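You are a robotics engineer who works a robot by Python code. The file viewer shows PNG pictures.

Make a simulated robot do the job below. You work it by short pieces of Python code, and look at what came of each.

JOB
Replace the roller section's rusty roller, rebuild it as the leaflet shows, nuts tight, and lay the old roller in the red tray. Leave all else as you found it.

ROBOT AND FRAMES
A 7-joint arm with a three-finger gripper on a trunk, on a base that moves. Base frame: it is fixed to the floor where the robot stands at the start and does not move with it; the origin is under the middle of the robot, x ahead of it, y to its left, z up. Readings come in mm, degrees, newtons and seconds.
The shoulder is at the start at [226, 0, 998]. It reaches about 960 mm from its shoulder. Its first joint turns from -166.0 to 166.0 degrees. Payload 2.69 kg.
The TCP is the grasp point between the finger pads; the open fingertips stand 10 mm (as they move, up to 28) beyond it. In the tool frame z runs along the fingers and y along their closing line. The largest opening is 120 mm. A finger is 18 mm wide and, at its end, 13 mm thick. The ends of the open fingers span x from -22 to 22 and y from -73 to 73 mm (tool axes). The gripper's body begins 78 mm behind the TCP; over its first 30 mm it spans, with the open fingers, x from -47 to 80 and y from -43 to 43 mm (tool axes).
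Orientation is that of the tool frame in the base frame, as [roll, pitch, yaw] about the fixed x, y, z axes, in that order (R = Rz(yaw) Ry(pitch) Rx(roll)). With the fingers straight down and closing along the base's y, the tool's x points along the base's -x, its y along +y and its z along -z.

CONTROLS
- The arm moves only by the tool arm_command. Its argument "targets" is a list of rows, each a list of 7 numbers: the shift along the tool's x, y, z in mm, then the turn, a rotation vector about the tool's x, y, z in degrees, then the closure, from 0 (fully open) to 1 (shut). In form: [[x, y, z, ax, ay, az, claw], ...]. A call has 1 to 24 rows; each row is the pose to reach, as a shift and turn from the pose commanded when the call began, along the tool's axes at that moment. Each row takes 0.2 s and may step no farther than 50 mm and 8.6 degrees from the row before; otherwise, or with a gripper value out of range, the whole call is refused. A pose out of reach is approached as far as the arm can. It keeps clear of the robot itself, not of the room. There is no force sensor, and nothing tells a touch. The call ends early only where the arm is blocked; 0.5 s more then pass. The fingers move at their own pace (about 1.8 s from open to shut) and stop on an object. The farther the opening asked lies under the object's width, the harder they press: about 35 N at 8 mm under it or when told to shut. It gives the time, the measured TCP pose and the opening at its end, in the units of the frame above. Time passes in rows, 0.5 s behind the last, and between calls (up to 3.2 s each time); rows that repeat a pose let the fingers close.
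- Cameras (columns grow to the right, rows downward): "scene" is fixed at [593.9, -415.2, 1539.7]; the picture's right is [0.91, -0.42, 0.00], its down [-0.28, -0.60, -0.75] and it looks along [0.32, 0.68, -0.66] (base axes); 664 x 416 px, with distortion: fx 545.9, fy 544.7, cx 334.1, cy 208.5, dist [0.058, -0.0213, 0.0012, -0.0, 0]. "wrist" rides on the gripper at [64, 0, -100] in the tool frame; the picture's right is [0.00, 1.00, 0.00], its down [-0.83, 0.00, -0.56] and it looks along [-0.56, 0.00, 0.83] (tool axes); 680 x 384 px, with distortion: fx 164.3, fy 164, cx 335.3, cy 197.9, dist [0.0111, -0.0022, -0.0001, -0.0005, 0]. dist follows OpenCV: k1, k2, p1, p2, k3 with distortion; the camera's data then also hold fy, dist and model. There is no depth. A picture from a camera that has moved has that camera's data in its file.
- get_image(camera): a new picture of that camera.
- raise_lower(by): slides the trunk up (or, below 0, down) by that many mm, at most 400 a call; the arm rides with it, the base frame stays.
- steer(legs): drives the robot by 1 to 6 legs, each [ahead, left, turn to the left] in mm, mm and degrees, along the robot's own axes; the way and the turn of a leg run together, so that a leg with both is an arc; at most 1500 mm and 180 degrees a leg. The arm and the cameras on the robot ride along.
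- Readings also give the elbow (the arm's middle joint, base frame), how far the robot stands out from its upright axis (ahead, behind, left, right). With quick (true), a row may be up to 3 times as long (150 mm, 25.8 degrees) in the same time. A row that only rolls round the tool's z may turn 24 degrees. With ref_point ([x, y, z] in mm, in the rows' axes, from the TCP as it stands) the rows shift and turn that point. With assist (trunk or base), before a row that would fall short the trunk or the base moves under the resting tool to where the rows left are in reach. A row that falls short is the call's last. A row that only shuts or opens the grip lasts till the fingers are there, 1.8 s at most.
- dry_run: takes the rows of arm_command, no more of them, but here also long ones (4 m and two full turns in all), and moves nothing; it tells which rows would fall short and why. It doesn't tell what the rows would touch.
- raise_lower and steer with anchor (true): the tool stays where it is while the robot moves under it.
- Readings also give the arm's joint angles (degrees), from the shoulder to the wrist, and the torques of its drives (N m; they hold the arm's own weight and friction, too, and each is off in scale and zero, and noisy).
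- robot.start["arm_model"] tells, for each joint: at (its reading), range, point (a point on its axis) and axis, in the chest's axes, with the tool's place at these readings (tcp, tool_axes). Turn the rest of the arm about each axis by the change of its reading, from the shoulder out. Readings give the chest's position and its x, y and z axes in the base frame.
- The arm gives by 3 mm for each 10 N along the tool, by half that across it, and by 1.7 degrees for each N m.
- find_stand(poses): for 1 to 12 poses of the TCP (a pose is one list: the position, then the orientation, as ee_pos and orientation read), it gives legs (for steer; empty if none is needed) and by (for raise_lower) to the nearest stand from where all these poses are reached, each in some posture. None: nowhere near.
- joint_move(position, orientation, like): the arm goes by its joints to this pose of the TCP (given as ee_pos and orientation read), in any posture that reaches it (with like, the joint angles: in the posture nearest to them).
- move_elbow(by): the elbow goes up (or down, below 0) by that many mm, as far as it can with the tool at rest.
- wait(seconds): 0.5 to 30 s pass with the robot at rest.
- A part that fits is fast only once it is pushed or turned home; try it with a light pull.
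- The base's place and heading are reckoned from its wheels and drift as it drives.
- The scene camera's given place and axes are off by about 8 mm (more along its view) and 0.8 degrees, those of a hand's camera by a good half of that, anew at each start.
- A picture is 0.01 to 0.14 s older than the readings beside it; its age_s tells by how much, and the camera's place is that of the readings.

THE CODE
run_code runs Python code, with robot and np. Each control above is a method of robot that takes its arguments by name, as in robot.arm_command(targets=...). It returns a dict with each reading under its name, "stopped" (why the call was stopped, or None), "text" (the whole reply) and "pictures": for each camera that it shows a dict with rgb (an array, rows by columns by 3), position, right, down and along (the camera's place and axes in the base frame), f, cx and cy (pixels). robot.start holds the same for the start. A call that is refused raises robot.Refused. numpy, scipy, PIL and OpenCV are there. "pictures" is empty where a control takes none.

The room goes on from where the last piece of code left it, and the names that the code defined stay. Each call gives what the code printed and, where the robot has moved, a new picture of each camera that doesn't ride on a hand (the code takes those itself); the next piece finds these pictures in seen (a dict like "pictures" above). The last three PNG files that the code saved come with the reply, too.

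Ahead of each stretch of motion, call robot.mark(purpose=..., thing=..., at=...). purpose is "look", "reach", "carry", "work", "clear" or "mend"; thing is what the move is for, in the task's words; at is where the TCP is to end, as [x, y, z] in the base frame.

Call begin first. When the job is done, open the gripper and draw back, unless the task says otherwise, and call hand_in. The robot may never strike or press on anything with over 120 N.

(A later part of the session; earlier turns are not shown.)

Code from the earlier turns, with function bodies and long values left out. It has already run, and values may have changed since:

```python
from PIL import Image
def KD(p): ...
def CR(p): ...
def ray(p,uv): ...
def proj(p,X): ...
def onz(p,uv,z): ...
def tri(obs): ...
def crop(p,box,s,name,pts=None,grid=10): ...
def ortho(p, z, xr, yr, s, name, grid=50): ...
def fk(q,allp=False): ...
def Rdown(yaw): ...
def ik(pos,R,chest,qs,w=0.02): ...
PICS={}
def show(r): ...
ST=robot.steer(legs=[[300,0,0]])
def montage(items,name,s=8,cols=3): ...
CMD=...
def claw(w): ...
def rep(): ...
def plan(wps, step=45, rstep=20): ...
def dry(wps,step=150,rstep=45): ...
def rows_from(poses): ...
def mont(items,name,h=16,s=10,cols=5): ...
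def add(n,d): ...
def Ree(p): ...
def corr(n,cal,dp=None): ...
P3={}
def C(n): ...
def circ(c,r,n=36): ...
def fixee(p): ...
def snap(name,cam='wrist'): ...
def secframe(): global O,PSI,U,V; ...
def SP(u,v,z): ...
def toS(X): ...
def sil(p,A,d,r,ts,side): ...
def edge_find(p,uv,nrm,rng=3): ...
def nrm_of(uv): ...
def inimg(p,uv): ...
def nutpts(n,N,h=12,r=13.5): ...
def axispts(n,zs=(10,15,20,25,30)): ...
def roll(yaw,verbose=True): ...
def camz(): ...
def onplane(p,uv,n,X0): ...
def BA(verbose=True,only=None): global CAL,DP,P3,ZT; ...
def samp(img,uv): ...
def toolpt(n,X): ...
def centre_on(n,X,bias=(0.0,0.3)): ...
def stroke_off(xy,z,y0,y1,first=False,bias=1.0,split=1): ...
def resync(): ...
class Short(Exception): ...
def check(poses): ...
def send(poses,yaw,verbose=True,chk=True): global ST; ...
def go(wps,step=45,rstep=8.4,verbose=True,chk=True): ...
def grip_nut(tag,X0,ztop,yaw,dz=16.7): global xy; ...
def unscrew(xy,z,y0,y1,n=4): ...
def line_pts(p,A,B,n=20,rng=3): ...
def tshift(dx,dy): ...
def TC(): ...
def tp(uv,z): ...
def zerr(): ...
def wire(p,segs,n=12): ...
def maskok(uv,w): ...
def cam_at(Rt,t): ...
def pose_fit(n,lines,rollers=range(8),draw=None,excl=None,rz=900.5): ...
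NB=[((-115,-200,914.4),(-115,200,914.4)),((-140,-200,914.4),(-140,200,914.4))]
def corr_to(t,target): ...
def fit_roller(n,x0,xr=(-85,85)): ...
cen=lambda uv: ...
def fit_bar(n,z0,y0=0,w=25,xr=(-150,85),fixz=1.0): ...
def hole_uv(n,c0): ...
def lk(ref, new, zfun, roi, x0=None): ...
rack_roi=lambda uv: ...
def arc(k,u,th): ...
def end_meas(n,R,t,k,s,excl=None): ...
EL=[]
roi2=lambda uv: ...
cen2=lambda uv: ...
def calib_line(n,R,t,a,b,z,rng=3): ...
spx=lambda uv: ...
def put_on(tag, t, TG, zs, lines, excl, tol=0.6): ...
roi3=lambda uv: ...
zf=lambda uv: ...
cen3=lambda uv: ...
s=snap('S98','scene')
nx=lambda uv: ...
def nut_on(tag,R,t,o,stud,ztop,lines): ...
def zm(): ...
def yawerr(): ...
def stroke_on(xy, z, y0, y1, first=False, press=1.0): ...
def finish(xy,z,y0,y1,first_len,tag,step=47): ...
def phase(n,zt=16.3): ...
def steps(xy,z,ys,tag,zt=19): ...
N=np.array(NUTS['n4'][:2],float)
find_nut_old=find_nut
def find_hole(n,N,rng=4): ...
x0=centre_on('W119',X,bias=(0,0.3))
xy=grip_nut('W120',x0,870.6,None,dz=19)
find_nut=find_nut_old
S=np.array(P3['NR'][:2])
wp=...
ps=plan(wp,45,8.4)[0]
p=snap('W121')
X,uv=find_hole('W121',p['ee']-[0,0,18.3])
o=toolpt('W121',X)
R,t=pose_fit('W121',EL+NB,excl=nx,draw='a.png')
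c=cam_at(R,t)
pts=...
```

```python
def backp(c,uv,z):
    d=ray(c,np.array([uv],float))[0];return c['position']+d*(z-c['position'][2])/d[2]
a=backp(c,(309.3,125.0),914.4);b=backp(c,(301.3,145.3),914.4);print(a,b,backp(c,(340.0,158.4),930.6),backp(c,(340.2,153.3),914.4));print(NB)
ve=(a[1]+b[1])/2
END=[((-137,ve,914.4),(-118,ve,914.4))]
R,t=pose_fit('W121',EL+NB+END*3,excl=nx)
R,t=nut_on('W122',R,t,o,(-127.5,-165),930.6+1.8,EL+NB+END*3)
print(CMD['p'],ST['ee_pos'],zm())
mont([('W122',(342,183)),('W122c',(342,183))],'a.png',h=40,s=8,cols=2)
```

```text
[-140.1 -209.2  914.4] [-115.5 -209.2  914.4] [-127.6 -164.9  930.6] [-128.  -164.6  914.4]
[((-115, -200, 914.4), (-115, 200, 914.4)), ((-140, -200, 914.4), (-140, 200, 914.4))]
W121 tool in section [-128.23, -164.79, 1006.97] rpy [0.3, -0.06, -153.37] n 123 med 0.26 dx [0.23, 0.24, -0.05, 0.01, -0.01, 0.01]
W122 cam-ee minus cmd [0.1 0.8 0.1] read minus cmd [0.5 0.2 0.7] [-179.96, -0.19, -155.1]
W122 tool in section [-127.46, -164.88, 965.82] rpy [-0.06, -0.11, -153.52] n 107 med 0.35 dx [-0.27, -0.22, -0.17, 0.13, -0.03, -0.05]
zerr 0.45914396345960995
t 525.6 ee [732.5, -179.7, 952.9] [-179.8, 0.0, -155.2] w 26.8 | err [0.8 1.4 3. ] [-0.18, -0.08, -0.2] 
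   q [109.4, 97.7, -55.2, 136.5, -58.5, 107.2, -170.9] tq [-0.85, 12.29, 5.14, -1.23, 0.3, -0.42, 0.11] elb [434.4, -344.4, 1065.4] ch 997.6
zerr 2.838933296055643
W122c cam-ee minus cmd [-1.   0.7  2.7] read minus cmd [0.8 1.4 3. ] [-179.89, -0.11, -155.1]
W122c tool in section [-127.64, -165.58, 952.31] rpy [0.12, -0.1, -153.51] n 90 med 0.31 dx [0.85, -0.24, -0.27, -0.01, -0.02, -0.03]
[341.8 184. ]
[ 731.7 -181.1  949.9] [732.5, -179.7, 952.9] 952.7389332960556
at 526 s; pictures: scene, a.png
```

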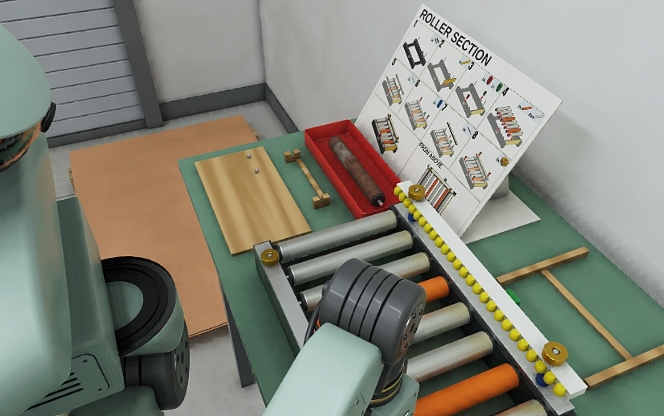

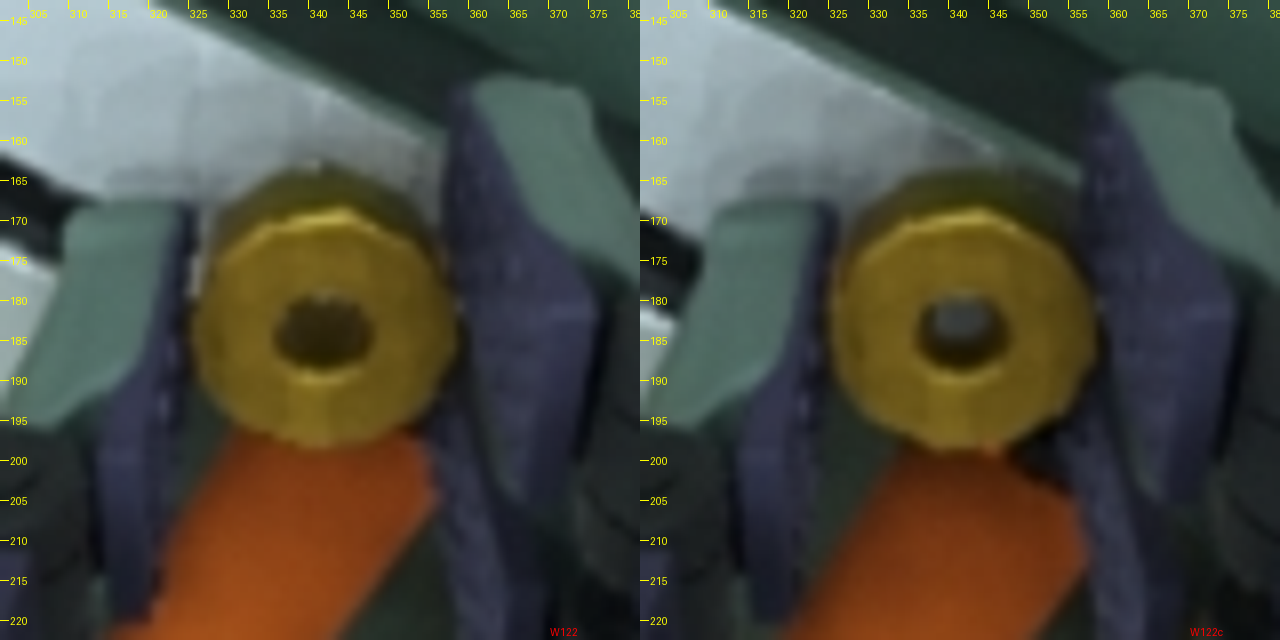

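```python
xy=np.array([731.4,-180.2])
robot.mark(purpose='work',thing='near right nut',at=[731.4,-180.2,949.5])
stroke_on(xy,zm(),205,-124,first=True,press=2.3);snap('NR1')
print(ST['joint angles'],ST["joints allow a turn about the tool's z of"])
mont([('W122c',(342,183)),('NR1',(342,183))],'a.png',h=40,s=8,cols=2)
```

```text
to -124 z 952.7 -> 951.4 w 26.8 26.8 tq7 0.14 yawerr -0.2
NR1 cam-ee minus cmd [ 0.5 -1.   2.4] read minus cmd [1.  0.1 1.9] [-179.96, -0.03, -124.21]
[117.5, 109.4, -59.1, 136.7, -54.5, 95.1, 150.1] [0.0, -330.0]
at 529 s; pictures: scene, a.png
```

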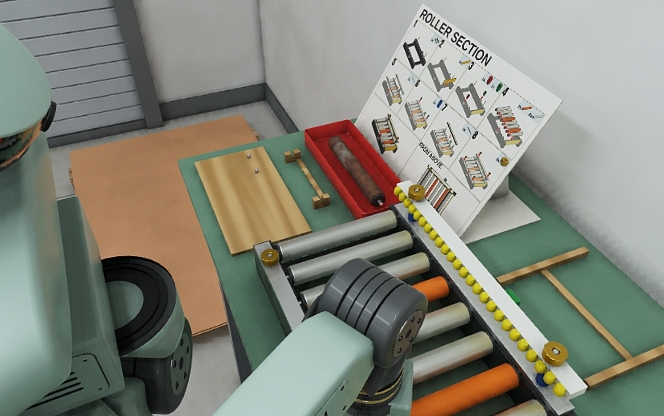

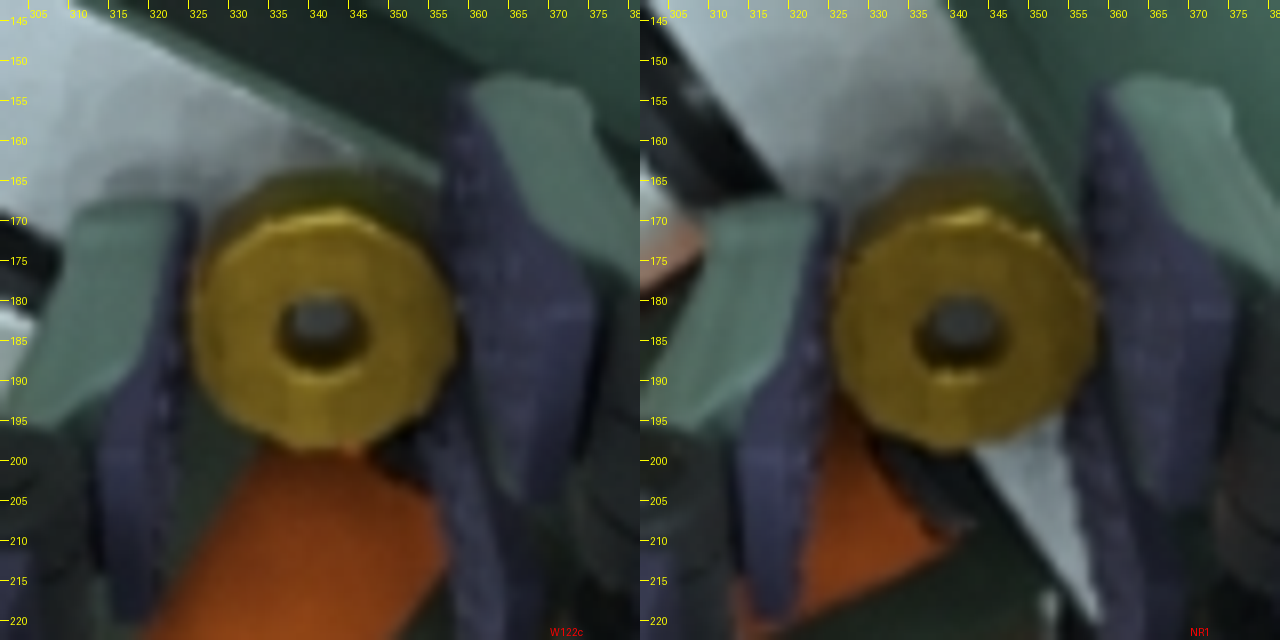

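```python
stroke_on(xy,952.0,205,-124,press=.5);snap('NR2')
stroke_on(xy,951.0,205,-124,press=.5);snap('NR3')
mont([('NR1',(342,183)),('NR2',(342,183)),('NR3',(342,183))],'a.png',h=30,s=7,cols=3)
```

```text
to -124 z 951.9 -> 951.6 w 26.8 26.8 tq7 0.16 yawerr -0.1
NR2 cam-ee minus cmd [-0.2  0.5  1. ] read minus cmd [ 1.3 -1.   1.4] [-180.0, 0.11, -124.1]
to -124 z 950.9 -> 947.8 w 27.3 27.3 tq7 0.17 yawerr -0.4
NR3 cam-ee minus cmd [-0.6 -0.9 -1.6] read minus cmd [ 0.8 -1.5 -1.6] [-179.89, -0.22, -124.48]
at 545 s; pictures: scene, a.png
```

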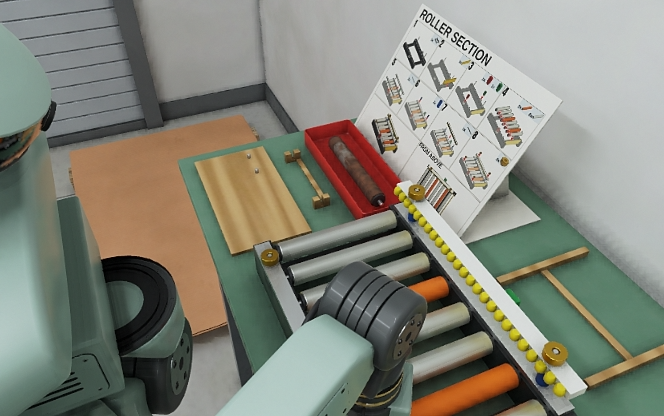

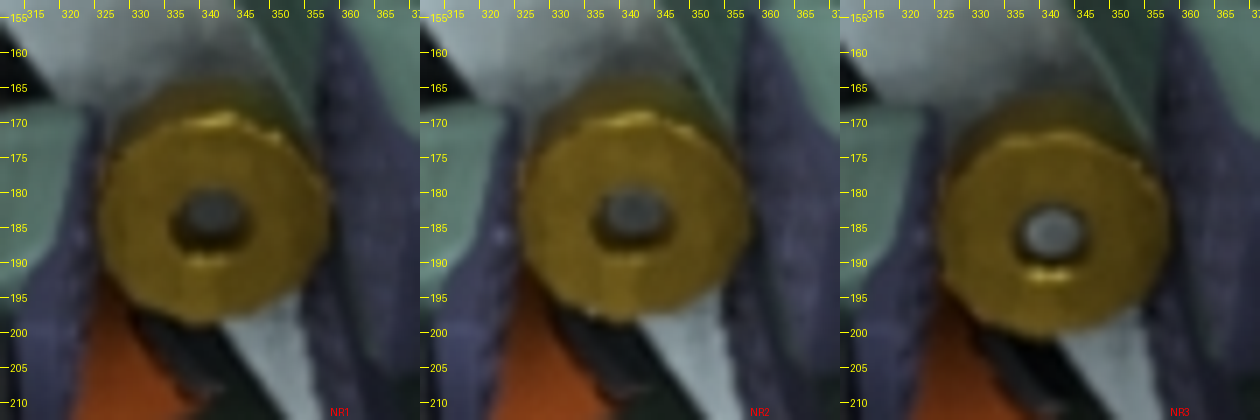

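```python
stroke_on(xy,950.4,205,-55,press=.3);snap('NR4_-55')
ns=['NR4_-55']+steps(xy,949.0,[-101,-124],'NR4')
for n in ns: phase(n,19)
mont([(n,(342,183)) for n in ns],'a.png',h=30,s=7,cols=3)
```

```text
to -55 z 949.7 -> 948.5 w 26.8 26.8 tq7 0.16 yawerr -0.4
NR4_-55 cam-ee minus cmd [ 1.4 -0.9 -0.8] read minus cmd [ 1.7  0.3 -0.7] [-179.9, 0.03, -55.39]
NR4_-101 cam-ee minus cmd [ 0.9  0.9 -0.4] read minus cmd [ 1.5  0.5 -0.5] [179.94, -0.12, -100.87]
   y -101 w 26.8 tq7 0.36 yawerr 0.1 z 948.5
NR4_-124 cam-ee minus cmd [ 0.  -0.7 -0.2] read minus cmd [ 0.3 -0.8  0.2] [-179.83, -0.46, -123.26]
   y -124 w 26.8 tq7 0.61 yawerr 0.9 z 949.0
NR4_-55 w 26.8 yaw -55.4 [(10, np.float64(0.11), np.float64(-6.5)), (12, np.float64(0.25), np.float64(2.3)), (16, np.float64(0.23), np.float64(-4.5))]
NR4_-101 w 26.8 yaw -100.9 [(10, np.float64(0.13), np.float64(-7.3)), (12, np.float64(0.2), np.float64(-6.2)), (16, np.float64(0.03), np.float64(9.9))]
NR4_-124 w 26.8 yaw -123.3 [(10, np.float64(0.23), np.float64(5.6)), (12, np.float64(0.41), np.float64(10.3)), (16, np.float64(0.18), np.float64(-4.0))]
at 554 s; pictures: scene, a.png
```

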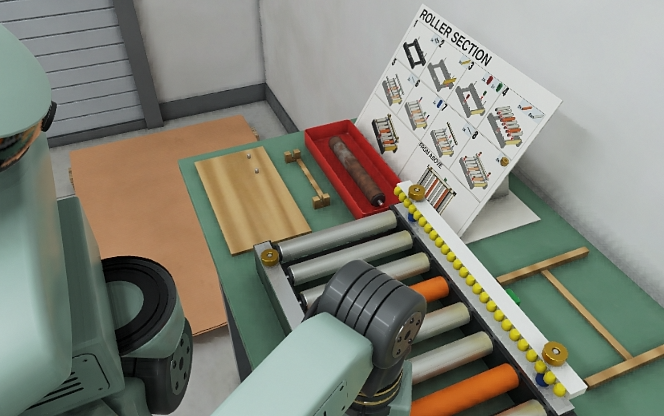

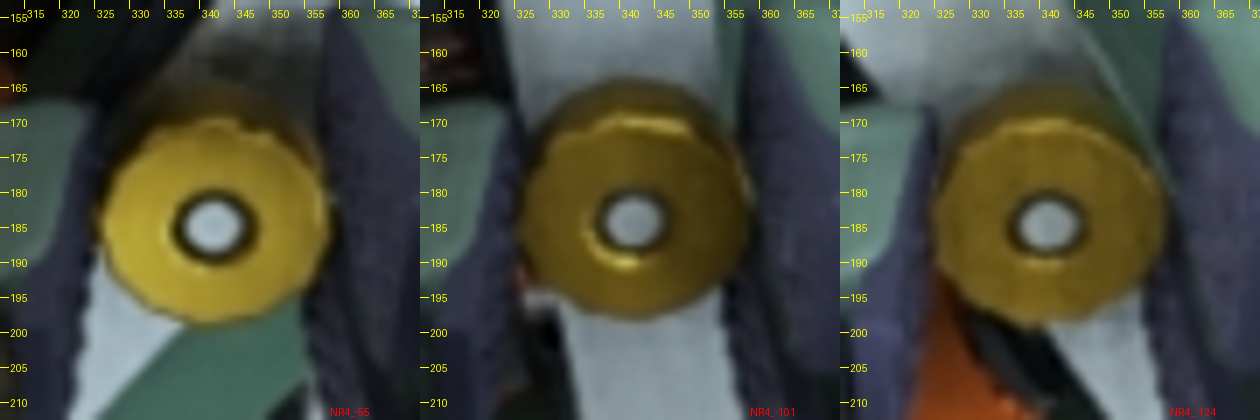

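```python
go([((*xy,950.0),None,None),(None,None,claw(38)),(None,-32,None),(None,None,1.0)],rstep=23.5,verbose=False)
snap('NR5_0');print('w',ST['width'],'tq7',ST['joint torques'][6])
ns=['NR5_0']+steps(xy,949.5,[-78,-101,-124],'NR5')
for n in ns: phase(n,19)
mont([(n,(342,183)) for n in ns],'a.png',h=30,s=8,cols=2)
```

```text
NR5_0 cam-ee minus cmd [-1.2  1.7 -0.4] read minus cmd [0.  0.3 0.6] [179.99, 0.2, -32.09]
w 26.8 tq7 0.12
NR5_-78 cam-ee minus cmd [ 2.4  0.5 -0.5] read minus cmd [ 1.1 -0.8  0.5] [-179.87, 0.02, -77.47]
   y -78 w 26.8 tq7 0.37 yawerr 0.5 z 949.5
NR5_-101 cam-ee minus cmd [ 1.5 -0.4  0.2] read minus cmd [ 1.1 -0.6  0.5] [180.0, 0.18, -100.37]
   y -101 w 26.8 tq7 0.42 yawerr 0.8 z 949.9
NR5_-124 cam-ee minus cmd [-1.1 -2.5 -0.7] read minus cmd [1.  0.1 1.5] [179.95, 0.0, -123.89]
   y -124 w 26.8 tq7 0.41 yawerr 0.3 z 949.9
NR5_0 w 26.8 yaw -32.1 [(10, np.float64(0.07), np.float64(3.0)), (12, np.float64(0.04), np.float64(10.6)), (16, np.float64(0.11), np.float64(7.3))]
NR5_-78 w 26.8 yaw -77.5 [(10, np.float64(0.04), np.float64(-6.9)), (12, np.float64(0.12), np.float64(-1.8)), (16, np.float64(0.13), np.float64(10.1))]
NR5_-101 w 26.8 yaw -100.4 [(10, np.float64(0.13), np.float64(14.7)), (12, np.float64(0.15), np.float64(9.3)), (16, np.float64(0.15), np.float64(7.1))]
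NR5_-124 w 26.8 yaw -123.9 [(10, np.float64(0.36), np.float64(10.0)), (12, np.float64(0.36), np.float64(14.1)), (16, np.float64(0.18), np.float64(2.1))]
at 559 s; pictures: scene, a.png
```

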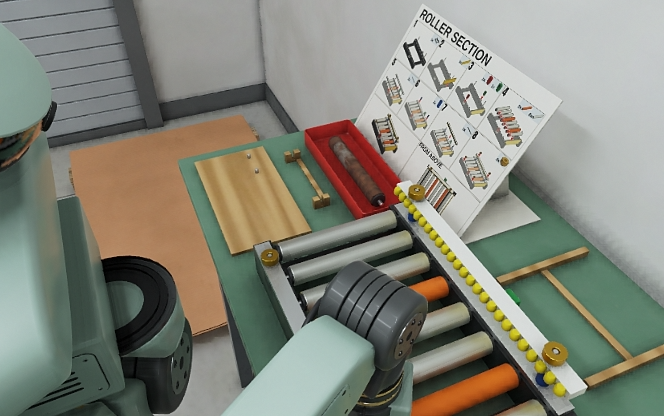

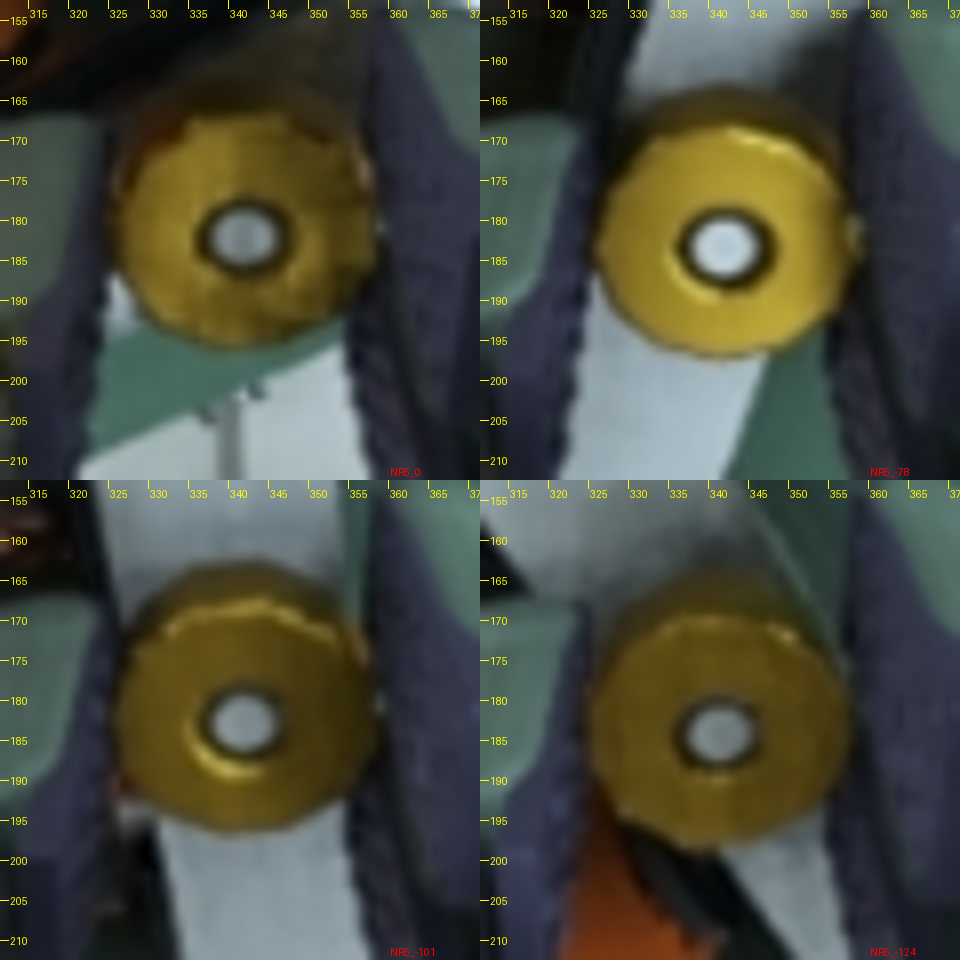

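```python
robot.mark(purpose='clear',thing='near right nut',at=[735.0,-340.0,1090.0])
wp=[((*xy,950.3),None,claw(44)),((*xy,1000),None,None),((735,-340,1090),-110,0.0)]
print(check(plan(wp,45,8.4)[0]))
go(wp)
p=snap('W123');s=snap('Send','scene')
from PIL import Image
Image.fromarray(p['rgb']).resize((1360,768),Image.LANCZOS).save('a.png')
a=Image.fromarray(PICS['S0']['rgb']).resize((1162,728),Image.LANCZOS);b=Image.fromarray(s['rgb']).resize((1162,728),Image.LANCZOS)
a.save('b.png');b.save('c.png')
```

```text
(False, "would fall short: row 8 (row 8: the arm would meet the robot's body; short by 31.0 mm and 2.0 degrees; another posture of the arm reaches the last pose; with assist the robot looks for a place from which the rows are in reach)")
Traceback (most recent call last):
  File "code142", line 4, in <module>
    go(wp)
    ~~^^^^
  File "code36", line 27, in go
    ps,y=plan(wps,step,rstep);return send(ps,y,verbose,chk)
                                     ~~~~^^^^^^^^^^^^^^^^^^
  File "code36", line 14, in send
    if not ok: raise Short('dry run: '+t)
               ^^^^^^^^^^^^^^^^^^^^^^^^^^
Short: dry run: would fall short: row 8 (row 8: the arm would meet the robot's body; short by 31.0 mm and 2.0 degrees; another posture of the arm reaches the last pose; with assist the robot looks for a place from which the rows are in reach)
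at 559 s; pictures: scene
```

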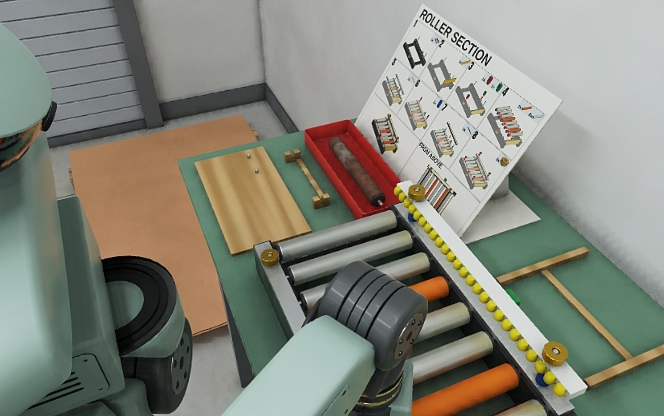

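```python
for P in [(735,-260,1080),(790,-300,1080),(820,-340,1090),(850,-380,1080),(735,-180,1090)]:
    wp=[((*xy,950.3),None,claw(44)),((*xy,1000),None,None),(P,-115,0.0)]
    print(P,check(plan(wp,45,8.4)[0]))
```

```text
(735, -260, 1080) (True, 'every row is in reach')
(790, -300, 1080) (True, 'every row is in reach')
(820, -340, 1090) (False, "would fall short: row 8 (row 8: the arm would meet the robot's body; short by 24.0 mm and 1.0 degrees; another posture of the arm reaches the last pose; with assist the robot looks for a place from which the rows are in reach)")
(850, -380, 1080) (False, "would fall short: row 9 (row 9: the arm would meet the robot's body; short by 13.0 mm and 0.0 degrees; another posture of the arm reaches the last pose; with assist the robot looks for a place from which the rows are in reach)")
(735, -180, 1090) (True, 'every row is in reach')
at 559 s; pictures: scene
```

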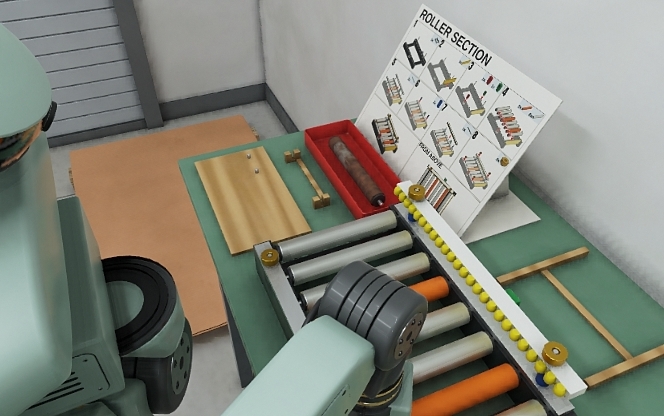

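```python
robot.mark(purpose='clear',thing='near right nut',at=[750.0,-260.0,1080.0])
wp=[((*xy,950.3),None,claw(44)),((*xy,1000),None,None),((750,-260,1080),-115,0.0)]
go(wp)
p=snap('W123');s=snap('Send','scene')
from PIL import Image
Image.fromarray(p['rgb']).resize((1360,768),Image.LANCZOS).save('a.png')
a=Image.fromarray(PICS['S0']['rgb']).resize((1162,728),Image.LANCZOS);b=Image.fromarray(s['rgb']).resize((1162,728),Image.LANCZOS)
a.save('b.png');b.save('c.png')
```

```text
t 561.1 ee [748.2, -259.4, 1082.0] [179.9, 0.4, -114.8] w 106.4 | err [-1.8  0.6  2. ] [0.4, -0.08, 0.2] 
   q [110.5, 110.1, -50.7, 110.9, -53.3, 115.5, 131.0] tq [0.5, 15.21, 8.7, -3.35, 0.0, 0.08, 0.15] elb [433.8, -319.6, 1139.9] ch 998.9
W123 cam-ee minus cmd [-4.   1.2 -0.5] read minus cmd [-1.8  0.6  2. ] [179.93, 0.39, -115.01]
at 561 s; pictures: scene, a.png, b.png, c.png
```

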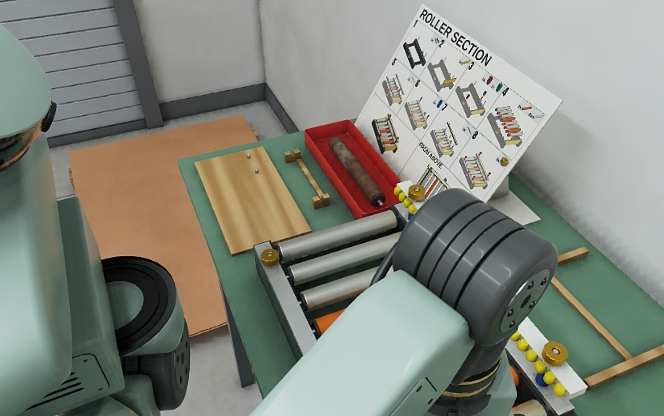

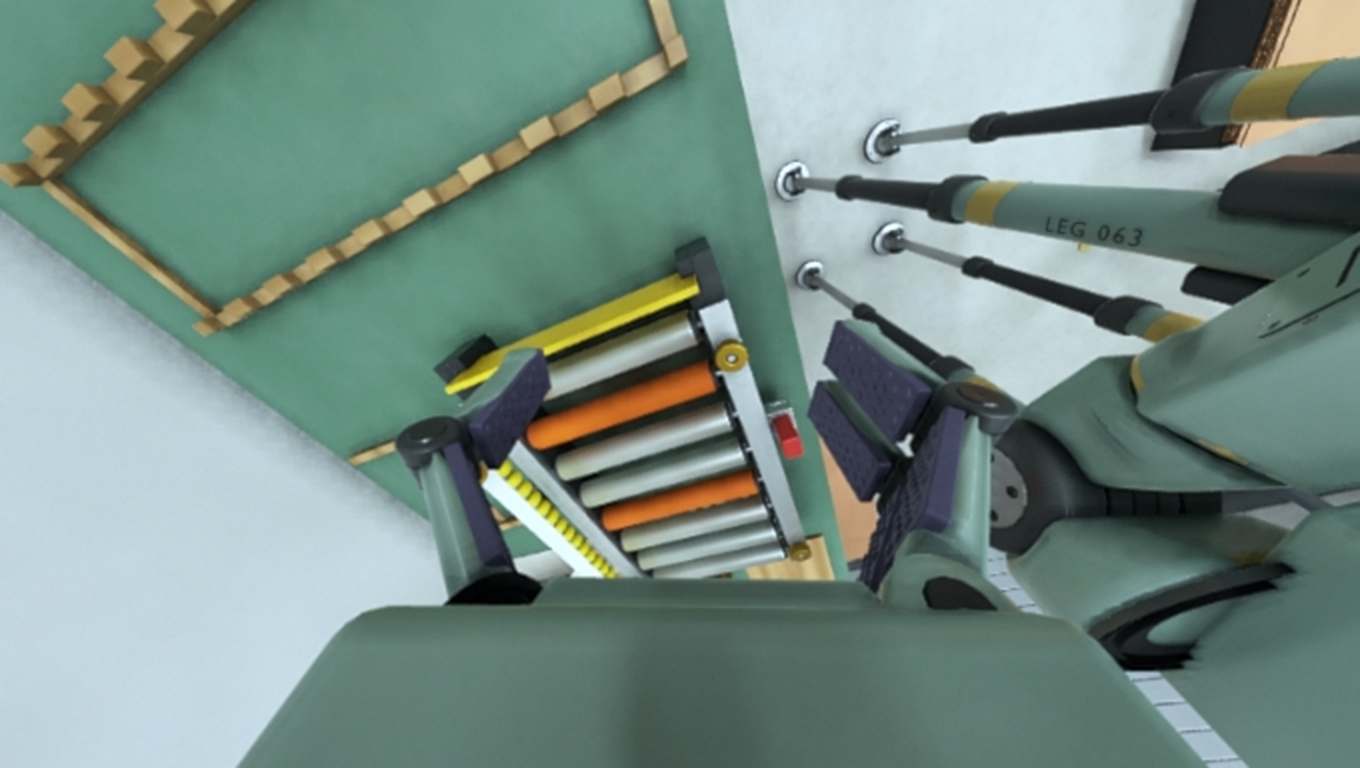

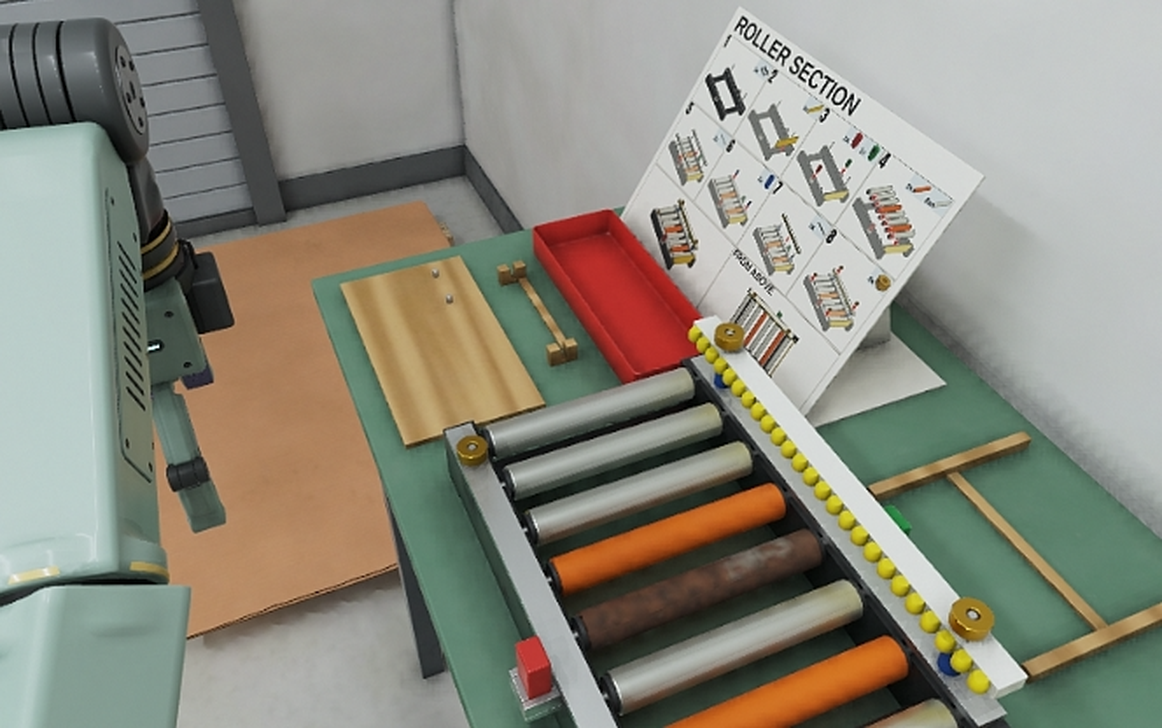

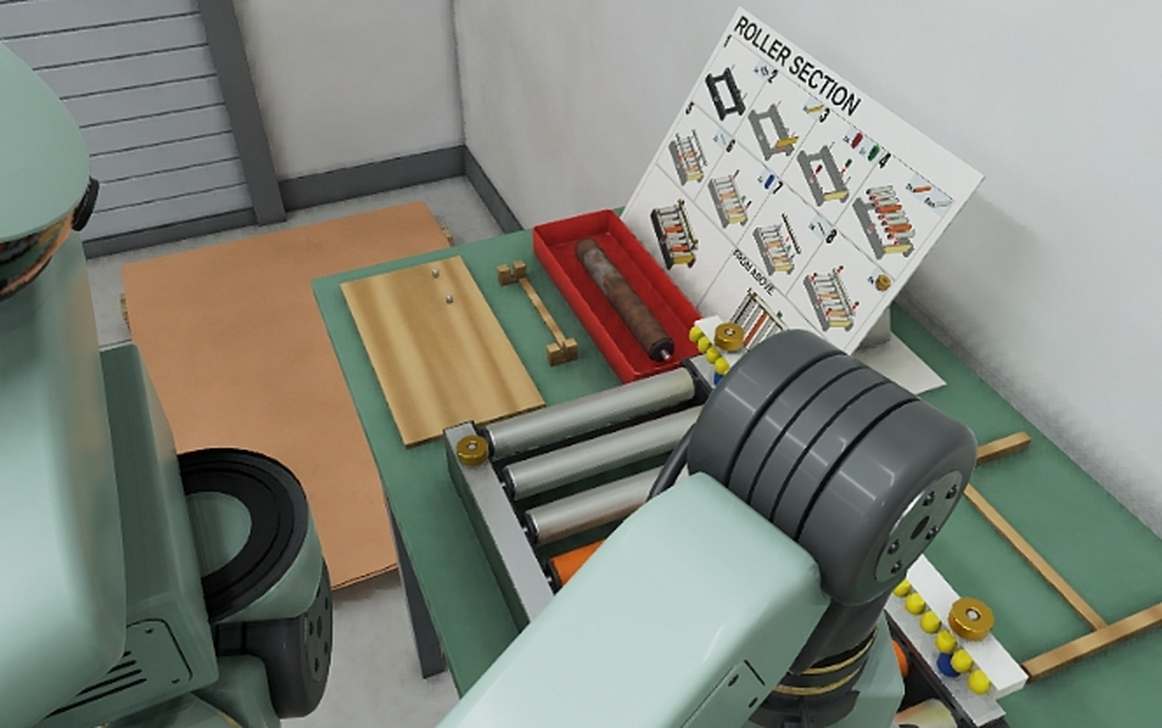

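```python
L=[(270,257),(417,192),(554,353)]
mont([('S0',u) for u in L]+[('Send',u) for u in L],'a.png',h=20,s=10,cols=3)
import cv2
for u in L:
    x,y=u;A=PICS['S0']['rgb'][y-12:y+12,x-14:x+14].astype(np.float32);B=PICS['Send']['rgb'][y-12:y+12,x-14:x+14].astype(np.float32)
    def cen(I):
        m=np.clip(I[...,0]-I[...,2]-25,0,30)*(I[...,0]>I[...,1]*1.1);yy,xx=np.mgrid[:24,:28];return np.array([(m*xx).sum(),(m*yy).sum()])/m.sum()
    print(u,np.round(cen(B)-cen(A),2).tolist())
```

```text
(270, 257) [-0.02, 0.0]
(417, 192) [-0.04, 0.05]
(554, 353) [-0.22, 0.06]
at 561 s; pictures: a.png
```

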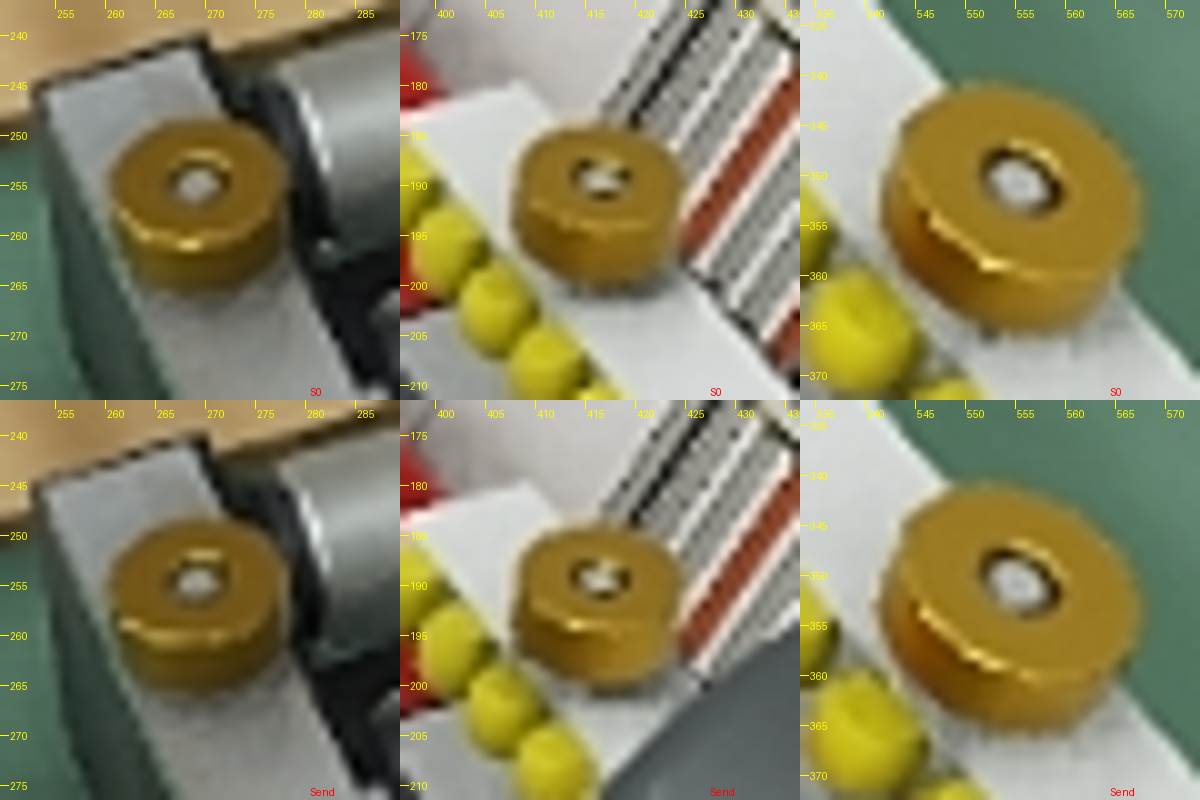

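Request:
hand_in()

```text
Handed in.
```

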